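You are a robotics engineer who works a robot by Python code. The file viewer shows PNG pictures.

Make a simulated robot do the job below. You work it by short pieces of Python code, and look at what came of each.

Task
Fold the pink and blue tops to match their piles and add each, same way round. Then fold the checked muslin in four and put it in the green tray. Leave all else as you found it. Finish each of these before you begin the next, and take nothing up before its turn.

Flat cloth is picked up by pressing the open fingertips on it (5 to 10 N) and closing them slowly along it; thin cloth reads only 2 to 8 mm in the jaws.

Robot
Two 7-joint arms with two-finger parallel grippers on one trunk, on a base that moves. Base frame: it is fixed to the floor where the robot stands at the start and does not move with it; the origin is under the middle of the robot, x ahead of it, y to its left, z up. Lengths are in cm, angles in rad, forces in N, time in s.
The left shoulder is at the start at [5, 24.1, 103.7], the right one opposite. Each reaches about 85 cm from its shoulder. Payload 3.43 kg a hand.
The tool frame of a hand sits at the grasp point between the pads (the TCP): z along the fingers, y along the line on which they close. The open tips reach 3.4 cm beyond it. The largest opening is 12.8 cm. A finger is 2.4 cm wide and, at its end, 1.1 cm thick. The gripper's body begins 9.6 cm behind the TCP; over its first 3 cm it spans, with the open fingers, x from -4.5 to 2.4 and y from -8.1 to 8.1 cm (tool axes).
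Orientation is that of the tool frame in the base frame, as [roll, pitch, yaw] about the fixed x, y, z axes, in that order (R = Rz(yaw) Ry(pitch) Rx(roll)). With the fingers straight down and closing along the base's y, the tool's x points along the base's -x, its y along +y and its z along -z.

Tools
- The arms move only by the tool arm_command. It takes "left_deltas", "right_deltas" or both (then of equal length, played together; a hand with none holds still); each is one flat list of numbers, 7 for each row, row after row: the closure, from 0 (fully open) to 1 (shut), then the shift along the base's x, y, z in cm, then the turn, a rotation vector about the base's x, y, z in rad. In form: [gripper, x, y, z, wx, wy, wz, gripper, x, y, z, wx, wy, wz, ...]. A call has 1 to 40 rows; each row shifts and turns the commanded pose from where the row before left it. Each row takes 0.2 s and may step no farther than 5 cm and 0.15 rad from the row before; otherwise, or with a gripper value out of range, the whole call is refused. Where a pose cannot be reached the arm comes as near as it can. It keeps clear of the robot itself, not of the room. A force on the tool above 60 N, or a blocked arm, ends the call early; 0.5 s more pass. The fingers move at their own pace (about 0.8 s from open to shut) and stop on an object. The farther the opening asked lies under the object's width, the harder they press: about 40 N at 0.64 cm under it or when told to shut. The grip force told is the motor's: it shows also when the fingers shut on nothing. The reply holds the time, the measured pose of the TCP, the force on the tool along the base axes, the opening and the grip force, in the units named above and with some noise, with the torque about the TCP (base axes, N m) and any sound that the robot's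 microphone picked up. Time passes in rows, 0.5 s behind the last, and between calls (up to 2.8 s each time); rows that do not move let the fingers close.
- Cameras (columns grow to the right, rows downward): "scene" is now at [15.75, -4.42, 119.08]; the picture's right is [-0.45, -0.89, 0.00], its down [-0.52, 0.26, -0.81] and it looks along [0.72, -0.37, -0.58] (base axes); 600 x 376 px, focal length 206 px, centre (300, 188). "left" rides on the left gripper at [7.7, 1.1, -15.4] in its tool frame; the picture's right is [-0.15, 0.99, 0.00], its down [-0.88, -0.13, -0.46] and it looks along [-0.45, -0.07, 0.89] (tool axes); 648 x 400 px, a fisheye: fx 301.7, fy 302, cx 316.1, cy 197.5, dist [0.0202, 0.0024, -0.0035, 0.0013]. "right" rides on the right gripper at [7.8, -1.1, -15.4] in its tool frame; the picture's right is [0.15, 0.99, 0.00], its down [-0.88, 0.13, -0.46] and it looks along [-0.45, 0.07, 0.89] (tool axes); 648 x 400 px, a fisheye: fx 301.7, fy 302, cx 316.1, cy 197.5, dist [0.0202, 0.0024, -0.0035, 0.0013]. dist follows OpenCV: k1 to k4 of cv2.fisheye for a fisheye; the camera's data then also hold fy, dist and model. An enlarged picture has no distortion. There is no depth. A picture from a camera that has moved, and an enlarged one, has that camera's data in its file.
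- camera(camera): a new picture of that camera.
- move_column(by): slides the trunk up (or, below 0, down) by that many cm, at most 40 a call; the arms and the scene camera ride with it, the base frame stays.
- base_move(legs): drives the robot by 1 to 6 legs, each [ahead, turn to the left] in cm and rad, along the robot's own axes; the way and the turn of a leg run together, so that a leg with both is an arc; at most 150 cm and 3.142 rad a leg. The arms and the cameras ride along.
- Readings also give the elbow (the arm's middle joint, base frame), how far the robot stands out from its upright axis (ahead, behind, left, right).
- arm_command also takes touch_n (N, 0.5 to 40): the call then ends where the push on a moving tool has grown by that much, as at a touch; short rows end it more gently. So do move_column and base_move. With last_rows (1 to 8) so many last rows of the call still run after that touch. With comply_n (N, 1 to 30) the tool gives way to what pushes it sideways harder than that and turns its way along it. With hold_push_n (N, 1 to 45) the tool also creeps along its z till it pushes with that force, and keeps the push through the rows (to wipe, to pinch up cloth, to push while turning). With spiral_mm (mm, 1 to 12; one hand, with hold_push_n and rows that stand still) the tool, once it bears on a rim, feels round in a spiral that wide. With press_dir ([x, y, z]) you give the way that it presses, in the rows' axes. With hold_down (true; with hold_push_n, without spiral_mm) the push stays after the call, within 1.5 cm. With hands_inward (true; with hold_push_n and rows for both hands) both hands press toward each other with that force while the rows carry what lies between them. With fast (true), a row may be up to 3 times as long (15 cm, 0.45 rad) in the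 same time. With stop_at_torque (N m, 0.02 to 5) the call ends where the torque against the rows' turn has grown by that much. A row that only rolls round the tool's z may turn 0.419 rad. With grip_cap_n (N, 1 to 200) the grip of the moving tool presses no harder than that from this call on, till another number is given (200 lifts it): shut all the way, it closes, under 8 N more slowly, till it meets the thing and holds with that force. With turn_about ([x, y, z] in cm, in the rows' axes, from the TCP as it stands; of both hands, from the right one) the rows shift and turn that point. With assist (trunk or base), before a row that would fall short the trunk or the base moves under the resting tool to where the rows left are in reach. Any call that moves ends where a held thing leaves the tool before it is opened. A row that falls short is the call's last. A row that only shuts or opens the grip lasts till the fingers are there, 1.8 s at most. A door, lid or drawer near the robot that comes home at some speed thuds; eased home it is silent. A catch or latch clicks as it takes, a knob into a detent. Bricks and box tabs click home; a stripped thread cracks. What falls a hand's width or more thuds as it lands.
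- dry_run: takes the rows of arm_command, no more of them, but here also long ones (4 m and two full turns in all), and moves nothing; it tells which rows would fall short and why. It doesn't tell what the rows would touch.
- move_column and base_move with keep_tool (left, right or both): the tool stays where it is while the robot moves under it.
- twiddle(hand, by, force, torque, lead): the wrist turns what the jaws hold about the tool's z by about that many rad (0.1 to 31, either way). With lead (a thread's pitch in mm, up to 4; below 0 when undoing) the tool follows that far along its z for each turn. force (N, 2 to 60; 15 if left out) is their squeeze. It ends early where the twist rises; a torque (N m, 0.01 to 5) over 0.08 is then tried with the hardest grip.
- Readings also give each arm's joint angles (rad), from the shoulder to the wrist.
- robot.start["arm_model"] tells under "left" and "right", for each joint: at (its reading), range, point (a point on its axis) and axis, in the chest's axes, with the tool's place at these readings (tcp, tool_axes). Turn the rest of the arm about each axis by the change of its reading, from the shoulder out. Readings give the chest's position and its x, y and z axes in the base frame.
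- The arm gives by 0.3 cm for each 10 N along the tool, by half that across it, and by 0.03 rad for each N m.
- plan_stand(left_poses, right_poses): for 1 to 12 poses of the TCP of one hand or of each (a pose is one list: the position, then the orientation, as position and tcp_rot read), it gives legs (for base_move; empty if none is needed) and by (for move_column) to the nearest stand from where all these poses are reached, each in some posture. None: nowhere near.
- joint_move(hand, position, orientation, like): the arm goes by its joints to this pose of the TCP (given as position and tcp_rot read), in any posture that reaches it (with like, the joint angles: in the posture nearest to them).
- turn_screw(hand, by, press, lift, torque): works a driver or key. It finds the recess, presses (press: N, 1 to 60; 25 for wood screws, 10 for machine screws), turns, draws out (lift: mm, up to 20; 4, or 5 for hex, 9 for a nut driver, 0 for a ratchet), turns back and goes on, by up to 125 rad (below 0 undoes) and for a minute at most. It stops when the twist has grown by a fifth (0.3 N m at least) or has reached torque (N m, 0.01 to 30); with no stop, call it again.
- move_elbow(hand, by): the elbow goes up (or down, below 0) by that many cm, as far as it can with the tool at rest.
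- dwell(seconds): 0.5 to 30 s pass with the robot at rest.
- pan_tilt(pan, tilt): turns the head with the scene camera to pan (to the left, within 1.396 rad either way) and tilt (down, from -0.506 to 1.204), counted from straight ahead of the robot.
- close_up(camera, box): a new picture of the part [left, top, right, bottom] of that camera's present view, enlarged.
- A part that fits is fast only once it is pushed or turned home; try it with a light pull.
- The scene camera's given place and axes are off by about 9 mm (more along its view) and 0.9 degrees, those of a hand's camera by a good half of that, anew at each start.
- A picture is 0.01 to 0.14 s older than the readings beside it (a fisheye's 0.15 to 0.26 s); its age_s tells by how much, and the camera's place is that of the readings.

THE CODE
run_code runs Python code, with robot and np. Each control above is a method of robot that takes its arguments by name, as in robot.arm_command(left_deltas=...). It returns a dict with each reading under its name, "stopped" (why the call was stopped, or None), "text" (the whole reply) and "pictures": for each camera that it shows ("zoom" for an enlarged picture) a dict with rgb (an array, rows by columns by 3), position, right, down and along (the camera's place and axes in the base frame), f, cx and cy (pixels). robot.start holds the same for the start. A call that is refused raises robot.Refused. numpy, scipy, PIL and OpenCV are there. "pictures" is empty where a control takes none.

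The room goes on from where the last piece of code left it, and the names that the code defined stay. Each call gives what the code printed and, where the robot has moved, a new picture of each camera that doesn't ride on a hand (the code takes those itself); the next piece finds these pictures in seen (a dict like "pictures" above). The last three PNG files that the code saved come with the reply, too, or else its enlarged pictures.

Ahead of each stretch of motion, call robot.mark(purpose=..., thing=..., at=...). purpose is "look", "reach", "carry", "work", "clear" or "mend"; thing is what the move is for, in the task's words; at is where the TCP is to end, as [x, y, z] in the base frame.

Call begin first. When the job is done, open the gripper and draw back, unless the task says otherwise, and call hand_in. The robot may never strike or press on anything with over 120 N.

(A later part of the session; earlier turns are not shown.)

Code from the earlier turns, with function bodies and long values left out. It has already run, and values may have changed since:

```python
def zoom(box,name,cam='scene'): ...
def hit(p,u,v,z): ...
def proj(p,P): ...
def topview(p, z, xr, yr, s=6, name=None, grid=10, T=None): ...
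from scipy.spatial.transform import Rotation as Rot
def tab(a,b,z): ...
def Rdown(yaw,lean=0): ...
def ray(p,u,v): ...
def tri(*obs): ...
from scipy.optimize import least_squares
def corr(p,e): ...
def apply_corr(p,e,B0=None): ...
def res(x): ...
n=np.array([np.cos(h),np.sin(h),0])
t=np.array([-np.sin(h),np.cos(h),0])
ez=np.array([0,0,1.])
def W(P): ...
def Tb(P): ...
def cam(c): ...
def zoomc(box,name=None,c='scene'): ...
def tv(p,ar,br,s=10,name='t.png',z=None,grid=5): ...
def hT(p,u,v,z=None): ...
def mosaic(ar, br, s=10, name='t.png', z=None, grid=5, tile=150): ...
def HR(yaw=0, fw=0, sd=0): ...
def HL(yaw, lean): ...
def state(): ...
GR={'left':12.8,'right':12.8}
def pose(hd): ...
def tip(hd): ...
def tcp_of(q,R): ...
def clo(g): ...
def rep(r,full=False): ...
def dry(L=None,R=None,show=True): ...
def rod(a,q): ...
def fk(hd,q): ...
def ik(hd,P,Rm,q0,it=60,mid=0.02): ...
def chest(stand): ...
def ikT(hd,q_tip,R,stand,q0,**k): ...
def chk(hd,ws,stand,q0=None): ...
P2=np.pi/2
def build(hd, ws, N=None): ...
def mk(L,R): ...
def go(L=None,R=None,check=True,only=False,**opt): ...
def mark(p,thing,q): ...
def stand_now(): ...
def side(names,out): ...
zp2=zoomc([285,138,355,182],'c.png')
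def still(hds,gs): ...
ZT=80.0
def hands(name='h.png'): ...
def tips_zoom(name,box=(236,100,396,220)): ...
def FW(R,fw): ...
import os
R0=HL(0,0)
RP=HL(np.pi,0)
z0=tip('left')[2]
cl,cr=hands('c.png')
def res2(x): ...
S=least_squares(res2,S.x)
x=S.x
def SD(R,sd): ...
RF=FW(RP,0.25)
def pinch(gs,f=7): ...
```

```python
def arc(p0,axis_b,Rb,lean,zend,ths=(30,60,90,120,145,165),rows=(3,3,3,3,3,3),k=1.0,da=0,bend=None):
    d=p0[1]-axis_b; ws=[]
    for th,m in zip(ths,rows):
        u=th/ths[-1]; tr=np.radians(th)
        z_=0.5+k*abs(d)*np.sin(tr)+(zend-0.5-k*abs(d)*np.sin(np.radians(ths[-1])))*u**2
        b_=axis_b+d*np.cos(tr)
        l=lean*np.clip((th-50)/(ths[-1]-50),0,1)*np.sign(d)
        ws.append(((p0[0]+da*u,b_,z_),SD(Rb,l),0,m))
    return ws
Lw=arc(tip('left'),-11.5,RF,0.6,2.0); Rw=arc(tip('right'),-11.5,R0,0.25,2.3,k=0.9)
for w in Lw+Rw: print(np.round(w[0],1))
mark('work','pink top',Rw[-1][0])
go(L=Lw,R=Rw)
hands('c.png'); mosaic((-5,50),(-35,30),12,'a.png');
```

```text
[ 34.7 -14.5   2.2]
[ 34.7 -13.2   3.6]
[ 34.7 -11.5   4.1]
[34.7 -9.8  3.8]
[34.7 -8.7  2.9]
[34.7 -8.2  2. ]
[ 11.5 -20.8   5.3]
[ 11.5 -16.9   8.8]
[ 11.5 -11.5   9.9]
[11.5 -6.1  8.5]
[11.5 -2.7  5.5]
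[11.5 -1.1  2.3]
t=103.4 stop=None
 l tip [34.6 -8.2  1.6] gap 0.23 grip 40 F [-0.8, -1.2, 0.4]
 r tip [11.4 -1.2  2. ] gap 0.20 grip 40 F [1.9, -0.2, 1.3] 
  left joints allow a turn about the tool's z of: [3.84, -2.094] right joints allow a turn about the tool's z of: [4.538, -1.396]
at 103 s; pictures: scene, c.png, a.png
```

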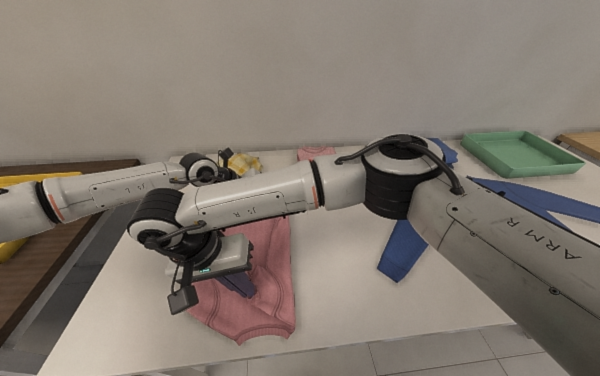

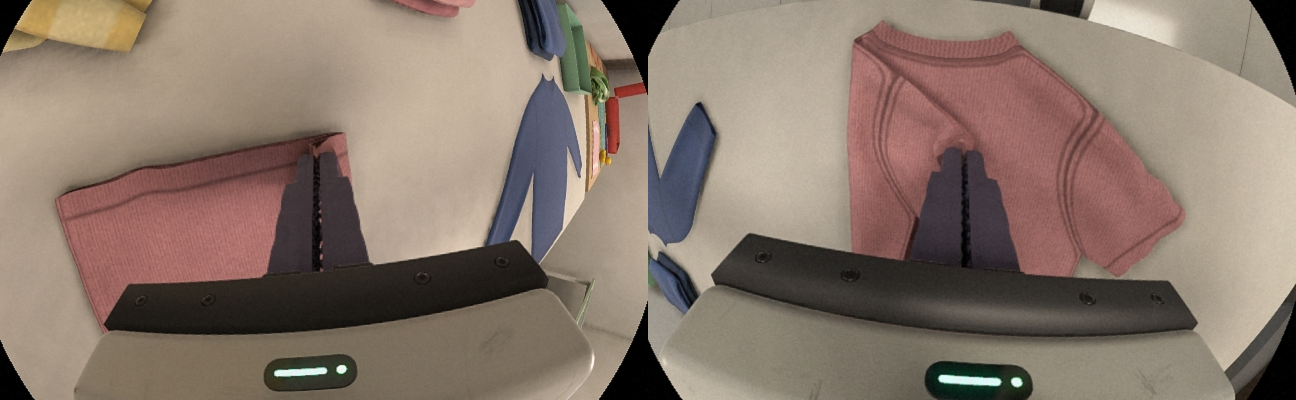

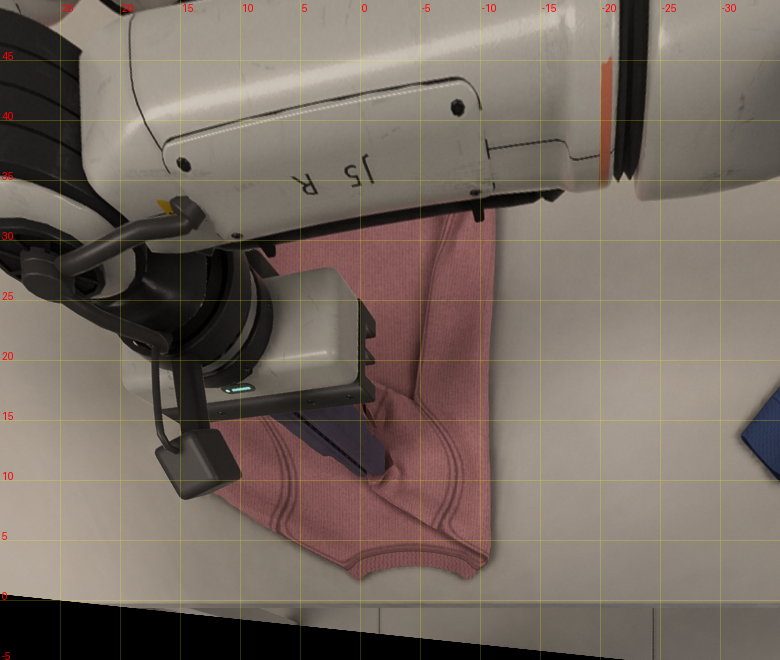

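```python
RLe=Lw[-1][1]; RRe=Rw[-1][1]
for fwR,fwL in ((0.3,0.1),(0.45,0.1),(0.55,0.0)):
    RN=FW(R0,fwR); RF2=FW(RP,fwL)
    L1=[((34.6,-7.3,1.5),RLe,2.4,3),((34.6,-4.8,1.6),RLe,2.4,3),((34.7,0,6),SD(RF2,-0.3),2.4,4),((34.8,7.9,4.5),RF2,2.4,6)]
    R1=[((11.4,-0.2,1.4),RRe,2.4,3),((11.4,2.5,1.4),RRe,2.4,3),((11.5,7,6),FW(SD(R0,-0.1),fwR*.6),2.6,4),((11.8,14.6,4.5),RN,2.6,6)]
    L2=[((34.8,7.9,0.5),RF2,2.4,3)]+arc((34.8,7.9,0.5),3.9,RF2,0.6,2.0)
    R2=[((11.8,14.6,0.5),RN,2.6,3)]+arc((11.8,14.6,0.5),3.9,RN,0.6,2.3,k=0.9)
    go(L=L1+L2,R=R1+R2,only=True)
```

```text
DRY: left hand would fall short: row 37 (row 37: the arm would meet the robot's body; short by 0.4 cm and 0.035 rad; the last pose is in reach with the trunk moved by -10.0 cm; with assist the robot looks for a place from which the rows are in reach)
right hand would fall short: row 6, 10, 11, 12, 13, 14, 15, 18, 19 (row 6: the arm would meet the robot's body; short by 1.0 cm and 0.0 rad; another posture of the arm reaches the last pose; with assist the robot looks for a place from which the rows are in reach)
DRY: left hand would fall short: row 37 (row 37: the arm would meet the robot's body; short by 0.4 cm and 0.035 rad; the last pose is in reach with the trunk moved by -10.0 cm; with assist the robot looks for a place from which the rows are in reach)
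right hand would fall short: row 6, 9, 10, 11, 12, 13, 14, 15, 16, 17, 18 (row 6: the arm would meet the robot's body; short by 1.0 cm and 0.0 rad; another posture of the arm reaches the last pose; with assist the robot looks for a place from which the rows are in reach)
DRY: left hand would fall short: row 34, 35, 36, 37 (row 34: the arm would meet the robot's body; short by 0.3 cm and 0.017 rad; no clear posture reaches the last pose from here; it does with the base 10.0 cm ahead and 0.0 to the left and the trunk moved by -15.0; it does with the tool turned by [-0.297, -0.384, -0.209] rad about the base axes; with assist the robot looks for a place from which the rows are in reach)
right hand would fall short: row 6, 9, 10, 11, 12, 13, 14, 15, 16, 18, 19 (row 6: the arm would meet the robot's body; short by 1.0 cm and 0.0 rad; another posture of the arm reaches the last pose; with assist the robot looks for a place from which the rows are in reach)
at 103 s; pictures: scene
```

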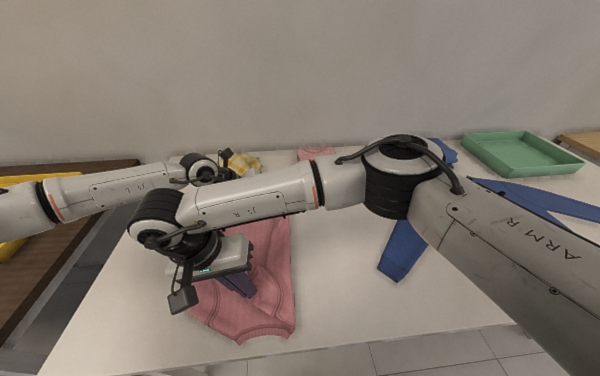

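```python
mark('clear','pink top',(11.4,2,6))
L1=[((34.6,-7.3,1.5),RLe,2.4,3),((34.6,-5.0,1.6),RLe,2.4,3),((34.7,-2,7),SD(RF,-0.35),2.4,3)]
R1=[((11.4,-0.3,1.4),SD(R0,-0.2),2.4,3),((11.4,2.2,1.3),SD(R0,-0.08),2.4,3),((11.4,2,6.5),SD(R0,0.0),2.4,3)]
go(L=L1,R=R1)
mark('reach','pink top',(11.8,14.6,5))
RN=FW(R0,0.3); RF2=FW(HL(-np.pi,0),0.5)
L2=[((31,14,11),FW(HL(2.3,0),0.15),2.6,8),((20,22,10),FW(HL(1.0,0),0.2),2.6,11),((12,15,5),RN,2.6,10)]
R2=[((13,-12,11),FW(HL(-0.9,0),0.1),2.6,8),((25,-8,10),FW(HL(-2.2,0),0.3),2.6,11),((34.8,7.7,5),RF2,2.6,10)]
go(L=L2,R=R2,only=True)
```

```text
t=105.8 stop=None
 l tip [34.7 -2.   7. ] gap 2.44 grip 0 F [-1.2, -1.2, -0.1]
 r tip [11.4  2.   6.5] gap 2.44 grip 0 F [-0.4, -1.7, -1.2] 
  left joints allow a turn about the tool's z of: [3.84, -2.094] right joints allow a turn about the tool's z of: [4.538, -1.396]
DRY: right hand would fall short: row 29 (row 29: the arm would meet the robot's body; short by 1.5 cm and 0.052 rad; no clear posture reaches the last pose from here; it does with the base 10.0 cm ahead and 0.0 to the left; it does with the tool turned by [0.401, -0.297, 0.175] rad about the base axes; with assist the robot looks for a place from which the rows are in reach)
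at 106 s; pictures: scene
```

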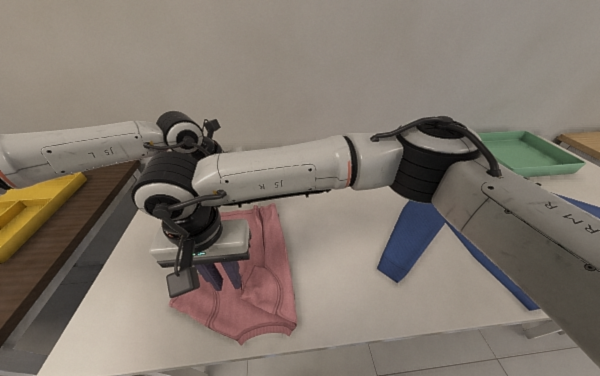

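```python
mark('reach','pink top',(11.8,14.6,5))
rep(robot.base_move(legs=[[0,0.22]])); print(stand_now())
RN=FW(R0,0.3); RF2=FW(HL(-np.pi,0),0.42)
L2=[((27,22,10),FW(HL(2.3,0),0.15),2.6,9),((17,24,9),FW(HL(1.0,0),0.2),2.6,11),((12,15,5),RN,2.6,10)]
R2=[((12,-6,10),FW(HL(-0.8,0),0.1),2.6,9),((25,-5,9),FW(HL(-2.15,0),0.3),2.6,11),((34.8,7.7,5),RF2,2.6,10)]
go(L=L2,R=R2)
cl,cr=hands('c.png'); mosaic((-5,50),(-35,30),12,'a.png');
tv(cl,(0,22),(-8,20),20,'l.png',grid=2); tv(cr,(20,42),(-16,16),20,'r.png',grid=2); side(['l.png','r.png'],'b.png'); os.remove('l.png'); os.remove('r.png')
```

```text
t=107.1 stop=None
 l tip [31.9 10.5  7. ] gap 2.44 grip 0 F [-0.8, -1.2, 0.3]
 r tip [8.3 9.4 6.5] gap 2.44 grip 0 F [0.4, -1.5, -0.3]
(np.float64(-23.908513819176832), np.float64(-8.60849388442778), 0.214, np.float64(115.88))
t=113.8 stop=None
 l tip [12.  15.1  5. ] gap 2.44 grip 0 F [0.9, -0.8, 1.3]
 r tip [34.7  7.7  4.9] gap 2.44 grip 0 F [1.4, -1.5, -0.1] 
  left joints allow a turn about the tool's z of: [1.222, -5.236] right joints allow a turn about the tool's z of: [1.92, -4.363]
at 114 s; pictures: scene, c.png, a.png, b.png
```

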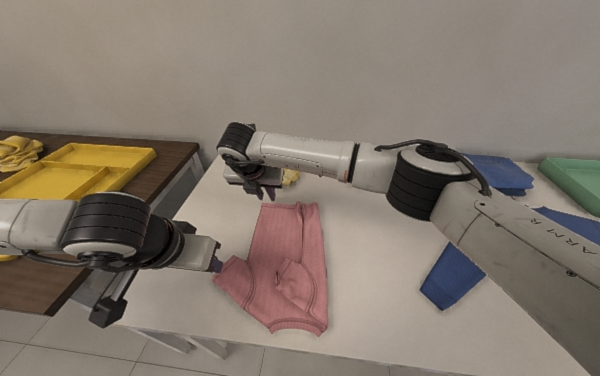

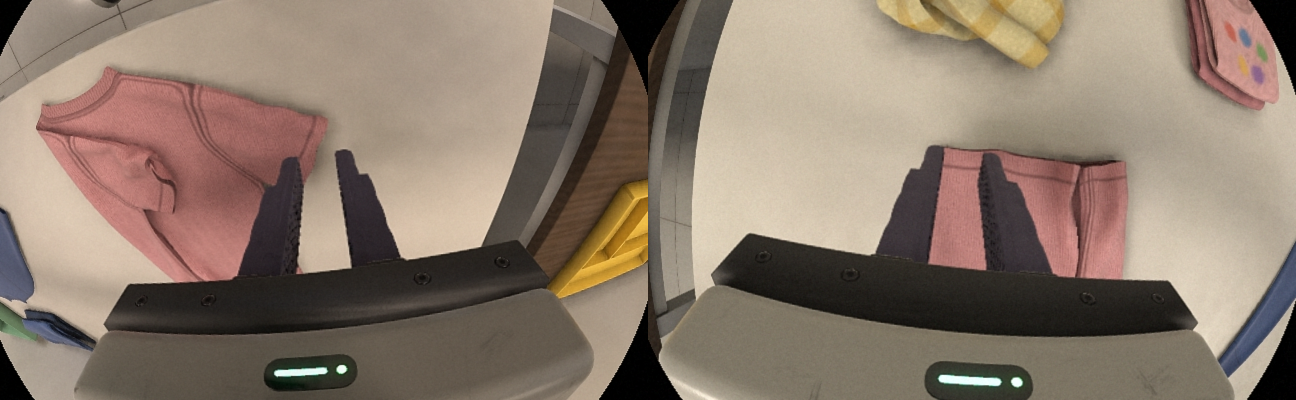

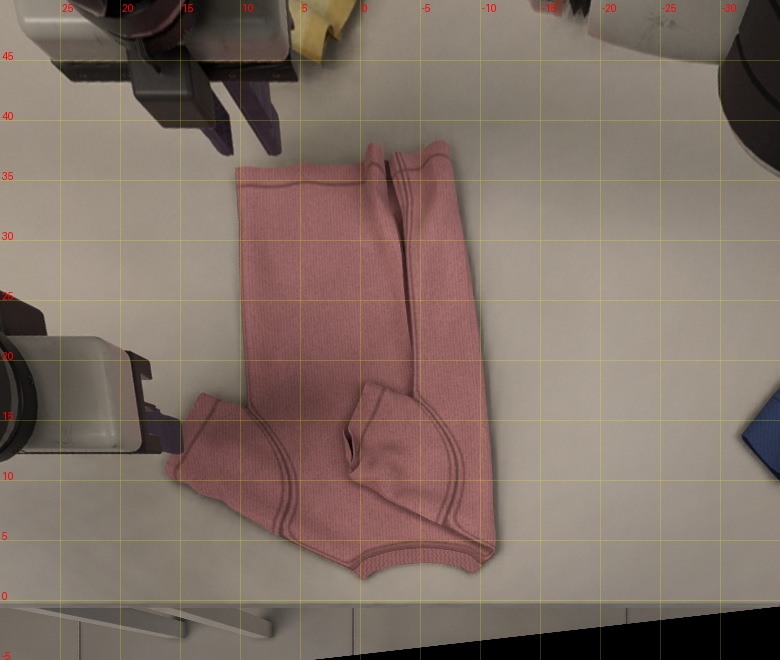

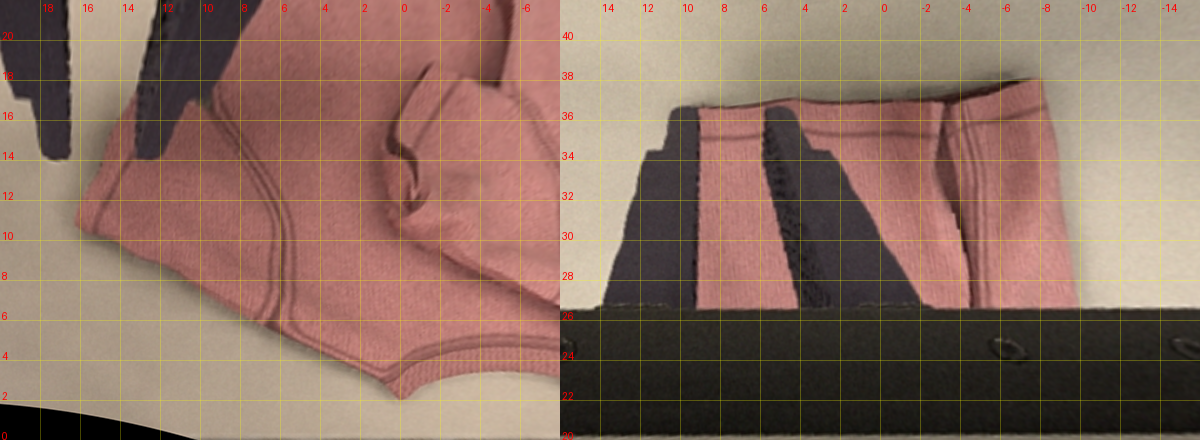

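```python
zq=zoomc([245,185,345,248],'a.png'); zr=zoomc([330,100,520,290],'b.png','right')
```

```text
at 114 s; pictures: a.png, b.png
```

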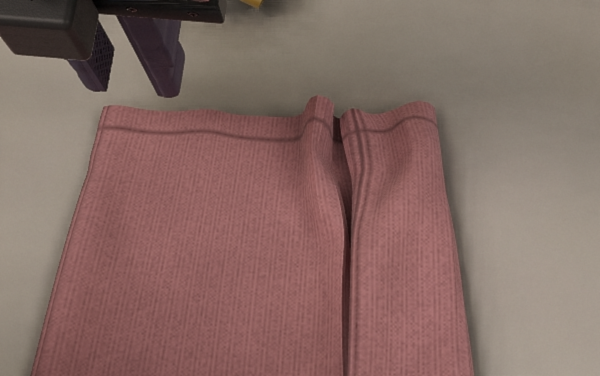

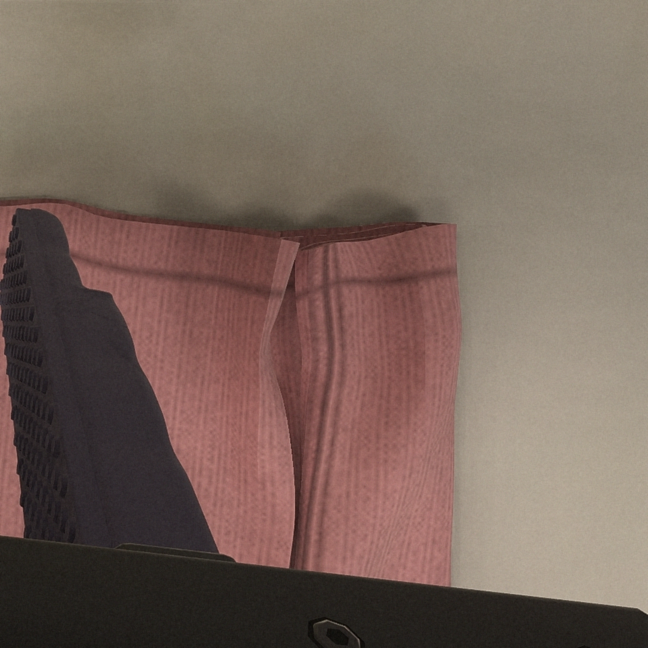

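```python
mark('mend','pink top',(33.5,-2,0))
RS=FW(HL(-np.pi,0),0.35)
go(R=[((33.8,0,4.5),RS,7,5),((33.5,-2,1.0),RS,7,4)])
kw={'right_deltas':[float(v) for row in [[clo(7),0,0,0,0,0,0]]*4+[[clo(7+0.6*k)]+list(-0.35*t)+[0,0,0] for k in range(1,5)]+[[clo(9.4),0,0,0,0,0,0]] for v in row]}
rep(robot.arm_command(**kw,hold_push_n=5,press_dir=[0,0,-1])); GR['right']=9.4
mark('reach','pink top',(34.8,8,5))
p=tip('right')
go(R=[((p[0],p[1],4),RS,9.4,3),((34.8,8,4.5),RF2,2.4,6)])
cl,cr=hands('c.png'); mosaic((-5,50),(-35,30),12,'a.png');
tv(cl,(0,22),(-8,20),20,'l.png',grid=2); tv(cr,(20,42),(-16,16),20,'r.png',grid=2); side(['l.png','r.png'],'b.png'); os.remove('l.png'); os.remove('r.png')
```

```text
t=116.1 stop=None
 l tip [12.  15.1  5. ] gap 2.44 grip 0 F [0.8, -0.8, 1.2]
 r tip [33.5 -2.   1. ] gap 7.06 grip 0 F [0.5, -1.7, 2.1] 
  right joints allow a turn about the tool's z of: [1.92, -4.538]
t=118.1 stop=None
 l tip [11.9 15.1  5. ] gap 2.44 grip 0 F [0.8, -0.8, 1.2]
 r tip [33.5 -3.4  0.8] gap 9.41 grip 0 F [0.5, 0.6, 4.1] 
  right joints allow a turn about the tool's z of: [2.094, -4.538]
t=120.3 stop=None
 l tip [12. 15.  5.] gap 2.44 grip 0 F [0.7, -0.8, 1.3]
 r tip [34.8  7.9  4.3] gap 2.38 grip 0 F [0.5, -3.1, 0.0] 
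  right joints allow a turn about the tool's z of: [1.92, -4.363]
at 120 s; pictures: scene, c.png, a.png, b.png
```

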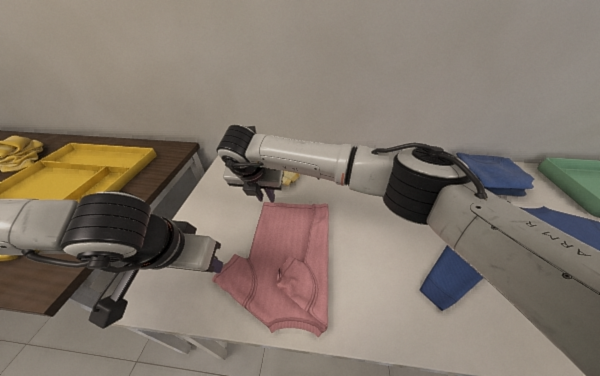

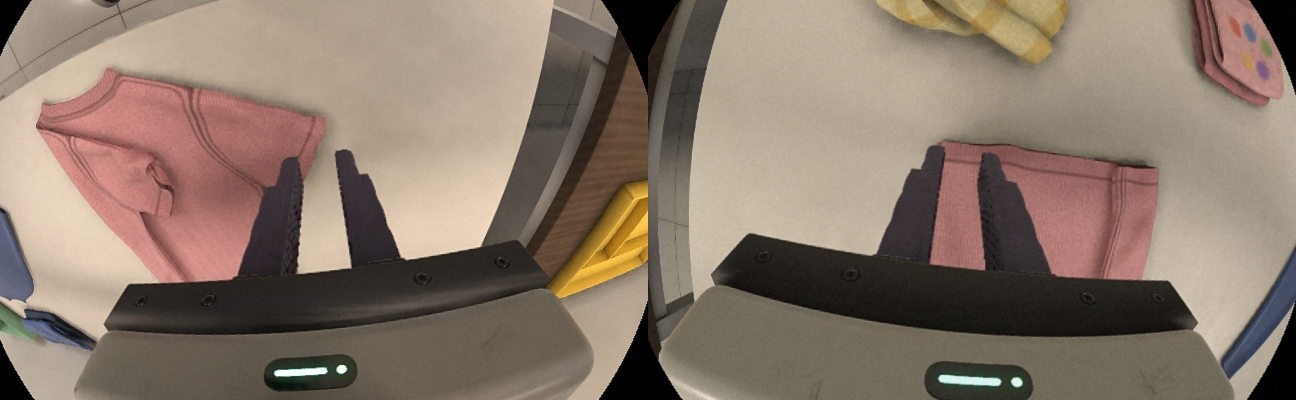

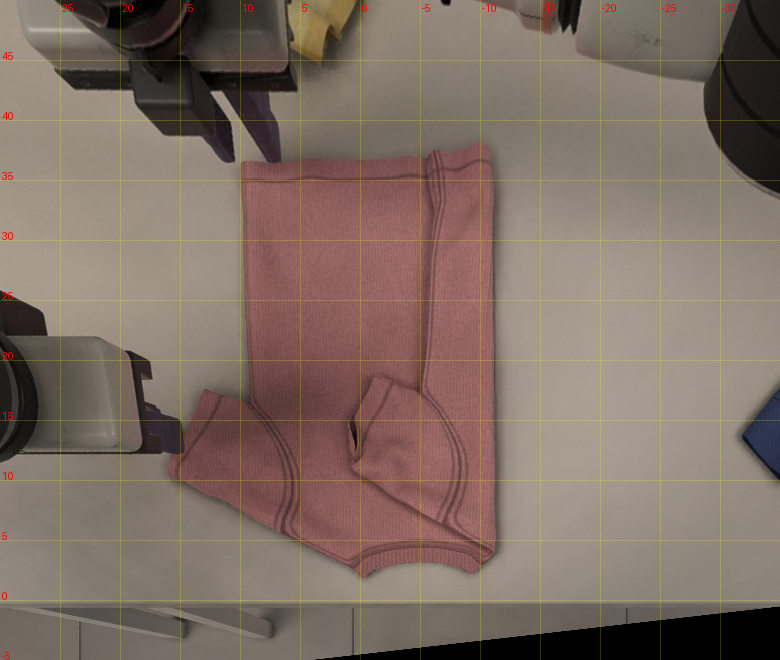

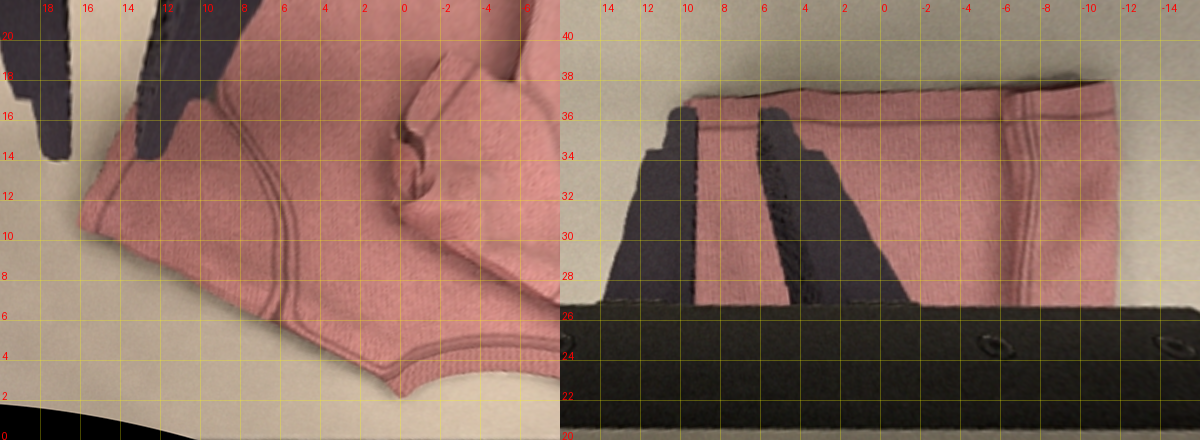

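```python
mark('reach','pink top',(12.3,14.7,0))
go(L=[((12.3,14.7,0.7),RN,2.4,4)],R=[((35.0,8.6,0.9),RF2,2.4,4)])
mark('work','pink top',(12.3,14.7,0))
pinch({'left':2.4,'right':2.4})
tips_zoom('b.png',(216,70,416,240)); mosaic((-5,50),(-35,30),12,'a.png');
```

```text
t=121.5 stop=None
 l tip [12.3 14.7  0.6] gap 2.44 grip 0 F [-0.2, -0.5, 1.5]
 r tip [35.   8.6  0.8] gap 2.38 grip 0 F [0.7, -2.2, 0.8] 
  left joints allow a turn about the tool's z of: [1.571, -5.585] right joints allow a turn about the tool's z of: [1.92, -4.363]
t=128.2 stop=None
 l tip [12.3 14.7  0.6] gap 0.40 grip 10 F [-0.4, -0.7, 7.0]
 r tip [35.1  8.6  0.7] gap 0.43 grip 6 F [0.5, -2.7, 6.6] 
  left joints allow a turn about the tool's z of: [1.571, -5.585] right joints allow a turn about the tool's z of: [1.92, -4.363]
at 128 s; pictures: scene, b.png, a.png
```

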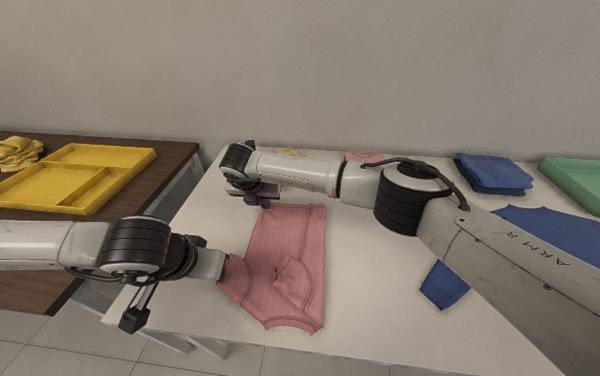

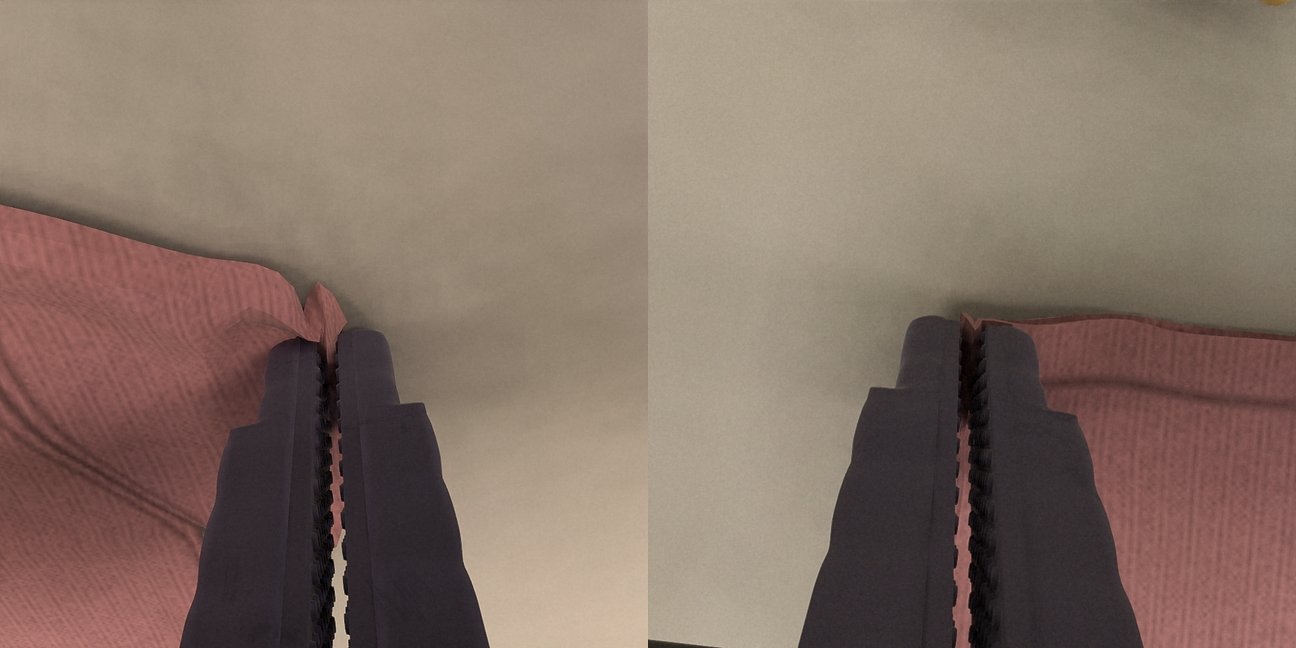

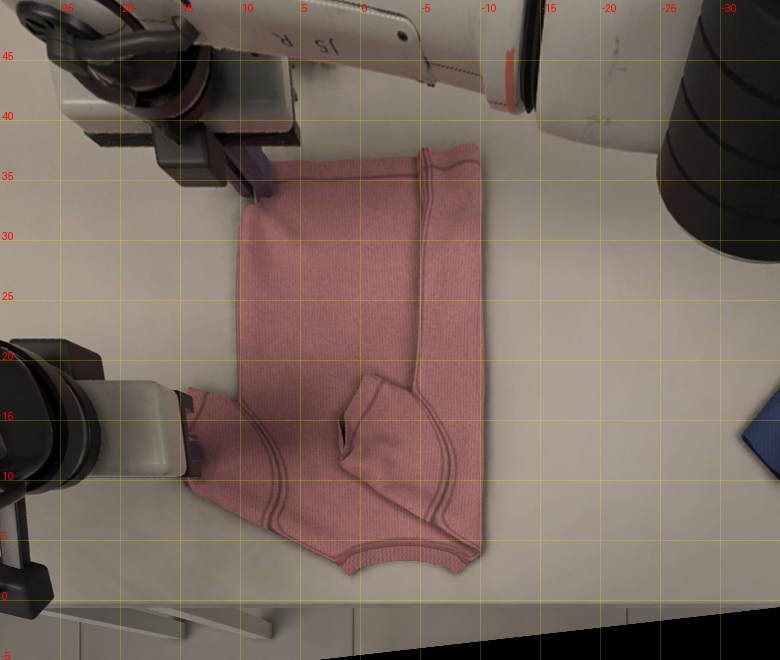

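```python
def addfw(ws,df):
    N=len(ws); return [(w[0],FW(w[1],df*(i+1)/N),w[2],w[3]) for i,w in enumerate(ws)]
Lw=addfw(arc(tip('left'),4.3,RN,0.3,2.9,k=0.9),-0.15); Rw=addfw(arc(tip('right'),4.5,RF2,0.55,2.1),-0.27)
mark('work','pink top',Lw[-1][0])
go(L=Lw,R=Rw)
hands('c.png'); mosaic((-5,50),(-35,30),12,'a.png');
```

```text
t=132.3 stop=None
 l tip [12.3 -5.6  2.6] gap 0.36 grip 8 F [-0.7, -1.4, 1.1]
 r tip [35.1  0.5  1.7] gap 0.40 grip 5 F [-1.0, -1.5, -0.6] 
  left joints allow a turn about the tool's z of: [1.396, -4.712] right joints allow a turn about the tool's z of: [2.094, -4.189]
at 132 s; pictures: scene, c.png, a.png
```

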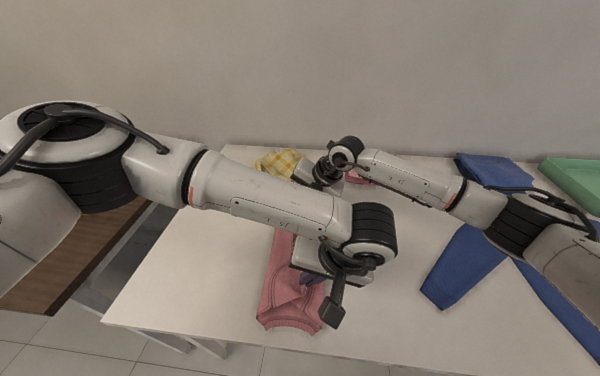

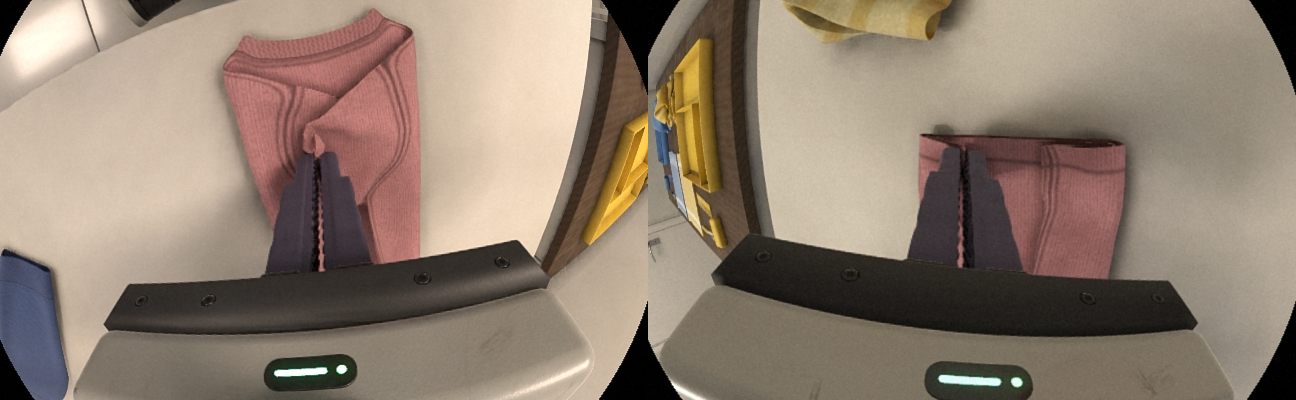

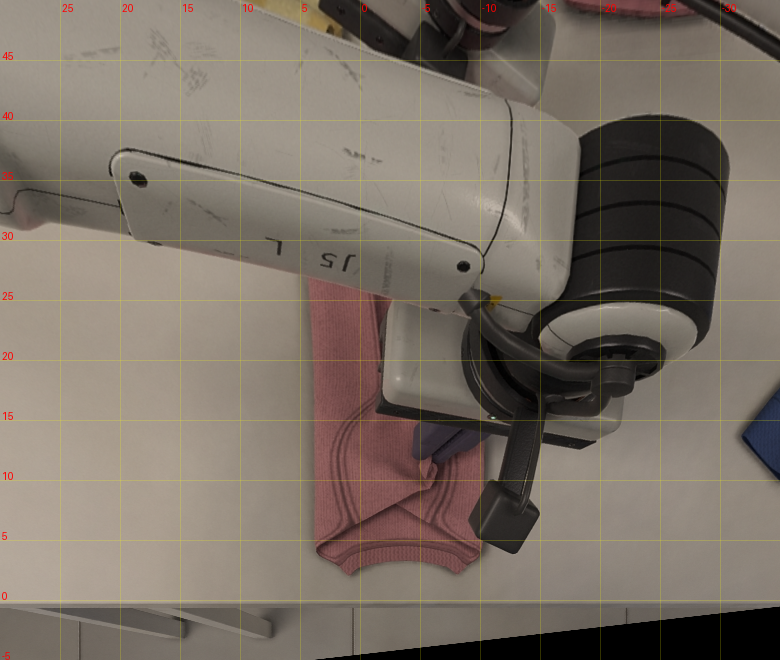

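```python
def release(hd,g=2.4,up=6,side=None,rows=(3,4),R2=None,to=None):
    # open with the lower finger at rest, then draw back along the fingers and up
    p=tip(hd); R=pose(hd)[1]; y=R.apply([0,1,0]); zz=R.apply([0,0,1]); M=np.stack([n,t,ez]); y=M@y; zz=M@zz
    s=np.sign(y[2]) if abs(y[2])>0.1 else 0
    p1=p+s*y*(g-0.4)/2
    p2=p1-zz*up*0.6+np.array([0,0,up*0.5])
    return [(p1,R,g,rows[0]),(p2,R if R2 is None else R2,g,rows[1])]
mark('clear','pink top',(12,-8,9))
go(L=release('left'),R=release('right'))
mark('reach','pink top',(35,1.6,5))
rep(robot.base_move(legs=[[0,-0.17]])); print(stand_now())
for uv in [(160,300),(475,268),(160,72),(340,67),(110,97),(413,80)]: print(hT(zp2,*uv,83.3))
mosaic((-5,50),(-35,30),12,'a.png');
```

```text
t=134.1 stop=None
 l tip [11.8 -5.8  9.3] gap 2.38 grip 0 F [0.1, -1.4, -0.4]
 r tip [34.5 -0.3  8.3] gap 2.38 grip 0 F [0.2, -1.9, -1.8] 
  left joints allow a turn about the tool's z of: [1.396, -4.538] right joints allow a turn about the tool's z of: [1.745, -4.189]
t=135.4 stop=None
 l tip [ 11.7 -11.8   9.3] gap 2.38 grip 0 F [-0.9, -1.4, -0.3]
 r tip [ 35.1 -10.2   8.3] gap 2.38 grip 0 F [-0.4, -1.9, -1.0]
(np.float64(-23.92583533970021), np.float64(-8.594352988884774), 0.05400000000000002, np.float64(115.73))
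[ 48.  -17.4  83.3]
[ 48.7 -30.8  83.3]
[ 65.4 -19.4  83.3]
[ 64.9 -28.2  83.3]
[ 63.4 -16.8  83.3]
[ 63.4 -31.4  83.3]
at 135 s; pictures: scene, a.png
```

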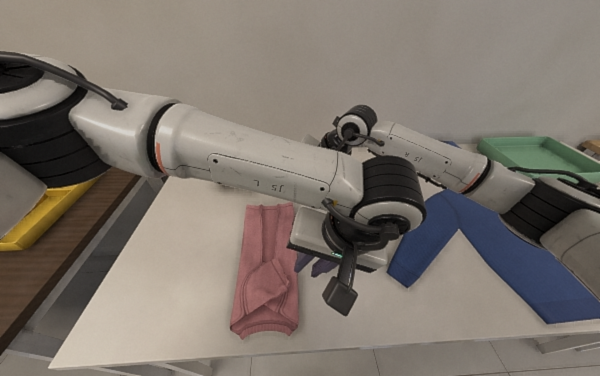

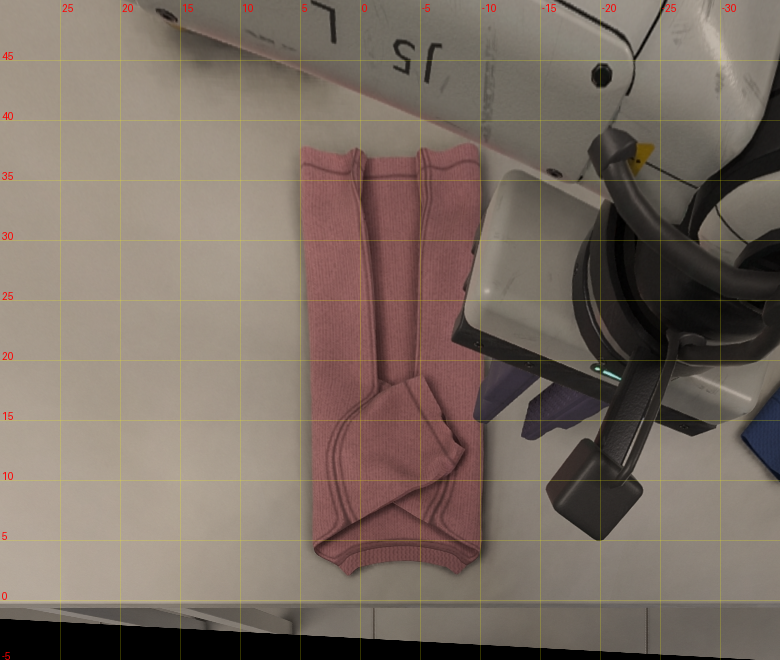

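```python
RL=HL(P2,-0.5); RR=HL(-P2,-0.5)
mark('reach','pink top',(35.6,1.7,4))
go(L=[((18,3,11),HL(0.7,-0.15),3,8),((35.6,1.9,4.5),RL,3,10)],R=[((35,-12,8),HL(-2.4,-0.45),3,8),((35.6,-7.3,4.5),RR,3,10)])
cl,cr=hands('c.png')
tv(cl,(24,44),(-16,10),25,'l.png',z=ZT+0.8,grid=2); tv(cr,(24,44),(-16,10),25,'r.png',z=ZT+0.8,grid=2); side(['l.png','r.png'],'b.png'); os.remove('l.png'); os.remove('r.png')
for fw,ae in ((0.45,7.5),(0.45,5),(0.3,5)):
    dry([((39,1.7,2),FW(RL,0.2)),((22,1.7,15),FW(RL,0.1)),((ae,1.7,3),FW(RL,fw))],[((39,-7.1,2),FW(RR,0.2)),((22,-7.1,15),FW(RR,0.1)),((ae,-7.1,3),FW(RR,fw))])
```

```text
t=139.5 stop=None
 l tip [35.5  1.9  4.5] gap 2.97 grip 0 F [0.3, 0.4, -0.2]
 r tip [35.5 -7.3  4.5] gap 3.00 grip 0 F [-1.0, -1.3, -0.6] 
  left joints allow a turn about the tool's z of: [1.745, -4.363] right joints allow a turn about the tool's z of: [3.84, -2.094]
left hand would fall short: row 3 (row 3: joint 4 at its end (1 is at the shoulder); short by 3.1 cm and 0.052 rad; the last pose is in reach with the trunk moved by 5.0 cm; with assist the robot looks for a place from which the rows are in reach)
left hand would fall short: row 3 (row 3: joint 4 at its end (1 is at the shoulder); short by 5.9 cm and 0.087 rad; the last pose is in reach with the trunk moved by -30.0 cm; with assist the robot looks for a place from which the rows are in reach)
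right hand would fall short: row 3 (row 3: joint 4 at its end (1 is at the shoulder); short by 3.9 cm and 0.07 rad; the last pose is in reach with the trunk moved by 5.0 cm; with assist the robot looks for a place from which the rows are in reach)
left hand would fall short: row 3 (row 3: joint 4 at its end (1 is at the shoulder); short by 3.0 cm and 0.035 rad; the last pose is in reach with the trunk moved by 5.0 cm; with assist the robot looks for a place from which the rows are in reach)
at 139 s; pictures: scene, c.png, b.png
```

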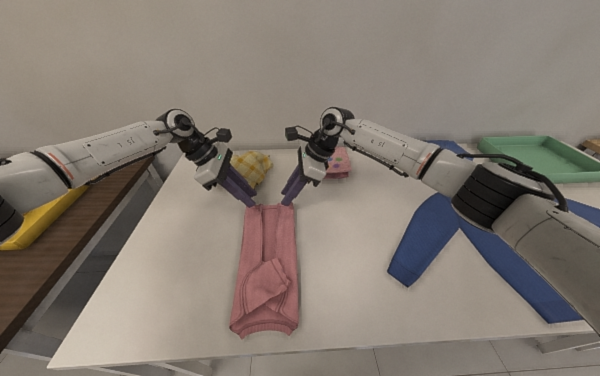

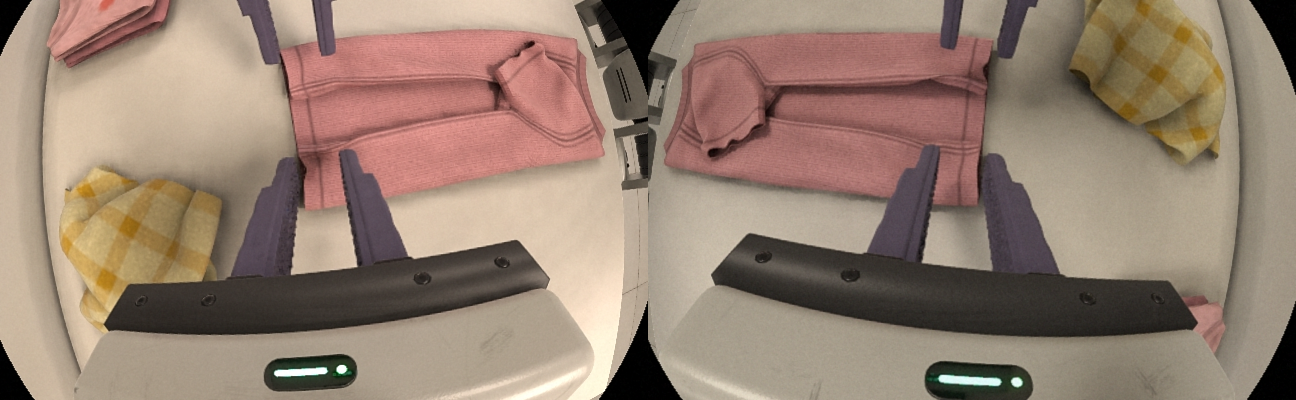

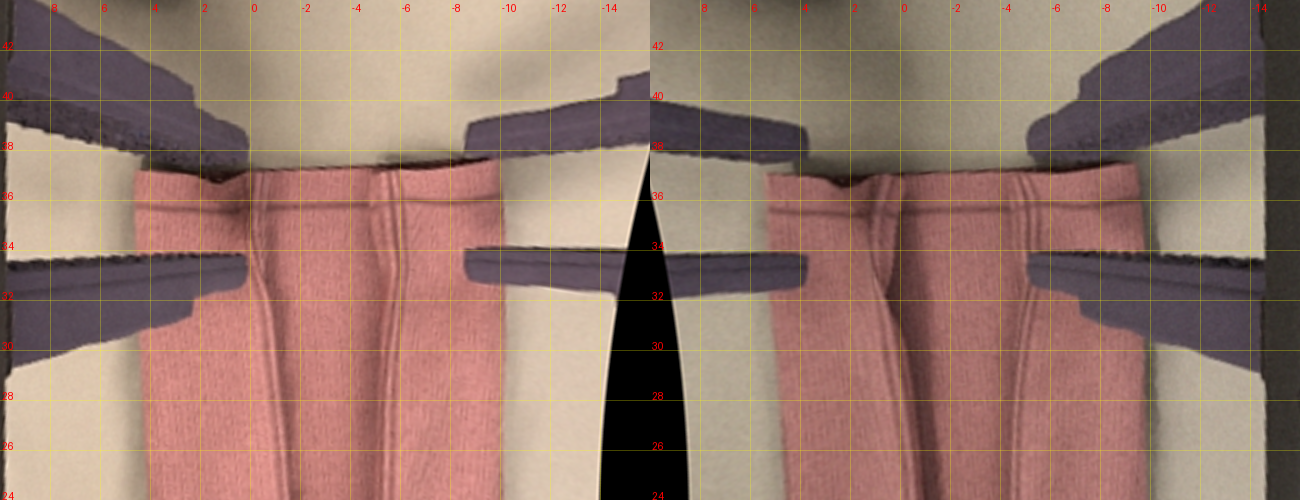

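```python
mark('reach','pink top',(35.8,1.9,0))
go(L=[((35.75,1.9,1.1),RL,3,4)],R=[((35.85,-6.9,1.1),RR,3,4)])
mark('work','pink top',(35.8,1.9,0))
pinch({'left':3,'right':3},f=8)
mark('work','pink top',(39,1.9,3))
pL,pR=tip('left'),tip('right')
go(L=[((37,pL[1],1.6),FW(RL,0.06),0,3),((39.5,pL[1],3),FW(RL,0.16),0,4)],R=[((37.1,pR[1],1.6),FW(RR,0.06),0,3),((39.6,pR[1],3),FW(RR,0.16),0,4)])
tips_zoom('b.png',(166,0,466,300)); mosaic((-5,50),(-35,30),12,'a.png');
```

```text
t=140.6 stop=None
 l tip [35.8  1.9  1.1] gap 2.97 grip 0 F [0.4, 0.0, 0.2]
 r tip [35.8 -6.9  1.1] gap 3.00 grip 0 F [-1.2, -2.3, 0.5] 
  left joints allow a turn about the tool's z of: [1.745, -4.363] right joints allow a turn about the tool's z of: [4.014, -1.92]
t=147.0 stop=None
 l tip [35.7  1.8  0.9] gap 0.49 grip 5 F [-0.4, 0.2, 8.4]
 r tip [35.8 -6.7  0.9] gap 0.49 grip 6 F [-3.1, -3.7, 7.9] 
  left joints allow a turn about the tool's z of: [1.745, -4.363] right joints allow a turn about the tool's z of: [4.014, -1.92]
t=148.9 stop=None
 l tip [39.5  1.9  2.5] gap 0.23 grip 41 F [-0.4, 0.5, -0.6]
 r tip [39.7 -6.8  2.4] gap 0.26 grip 41 F [-0.9, -0.9, -0.7] 
  left joints allow a turn about the tool's z of: [1.745, -4.363] right joints allow a turn about the tool's z of: [4.014, -1.92]
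at 149 s; pictures: scene, b.png, a.png
```

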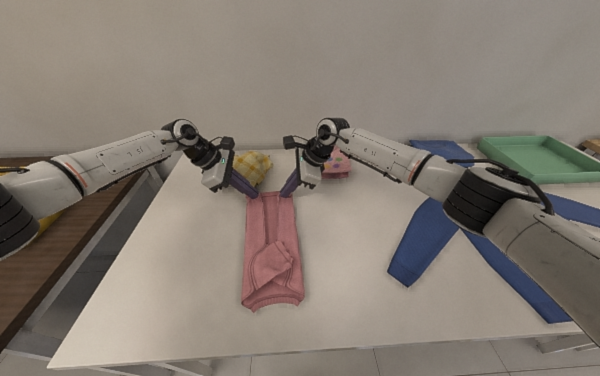

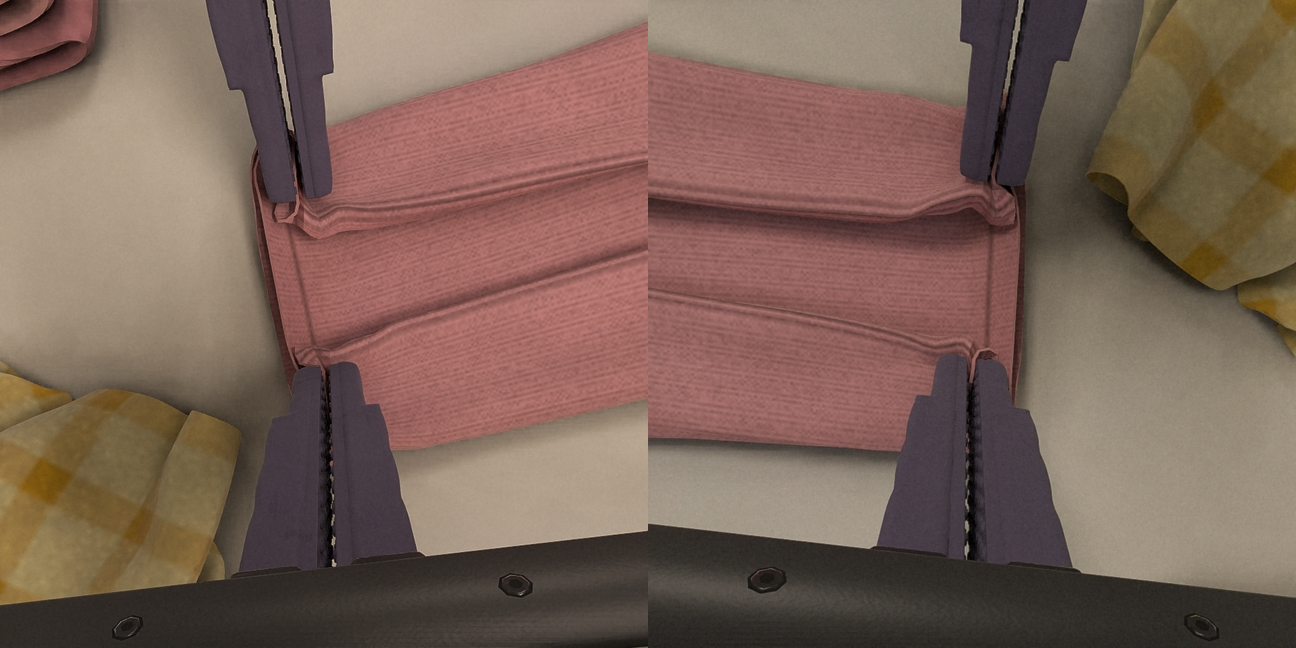

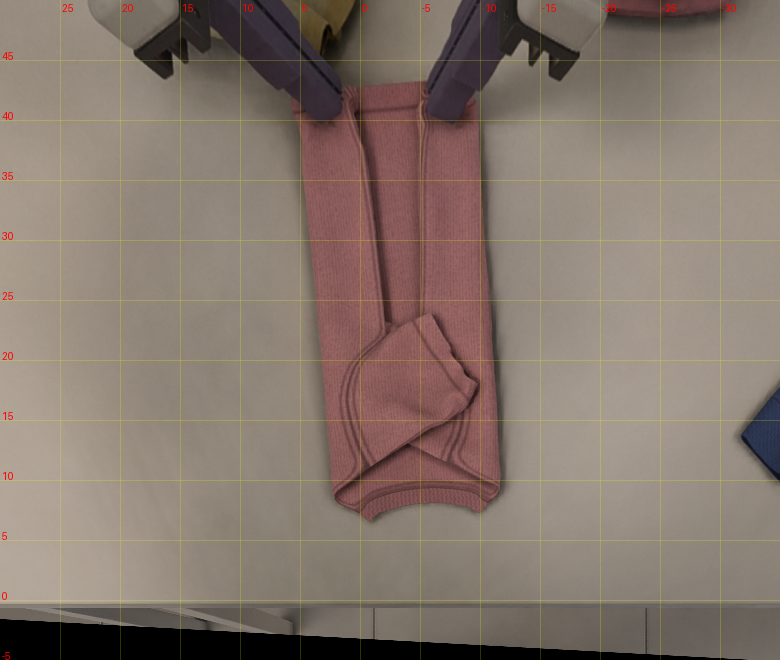

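```python
ang=0.085; u=np.array([np.cos(ang),np.sin(ang)]); v=np.array([-u[1],u[0]])
c0=np.array([39.6,-2.45]); d=14.4; ax=c0-d*u
def hw(th,sgn,z_,fw):
    f=min(1,th/150); c=ax+d*np.cos(np.radians(th))*u; vv=np.array([0,1.])*(1-f)+v*f
    q=c+sgn*4.5*vv
    return ((q[0],q[1],z_),FW(HL(sgn*P2+ang*f,-0.5),fw),0,4)
spec=[(35,8.3,0.12),(62,12.2,0.08),(90,13.6,0.1),(118,12.2,0.25),(145,8.5,0.38)]
mark('work','pink top',(13.4,0,8.5))
go(L=[hw(th,1,z_,fw) for th,z_,fw in spec],R=[hw(th,-1,z_,fw) for th,z_,fw in spec])
hands('c.png'); zoomc([190,200,370,340],'a.png');
```

```text
t=153.3 stop=None
 l tip [13.1 -0.2  8.4] gap 0.23 grip 40 F [-1.1, -0.7, -0.7]
 r tip [13.8 -9.2  8.5] gap 0.26 grip 40 F [0.8, -2.4, -1.3] 
  left joints allow a turn about the tool's z of: [3.665, -4.014] right joints allow a turn about the tool's z of: [3.84, -4.014]
at 154 s; pictures: scene, c.png, a.png
```

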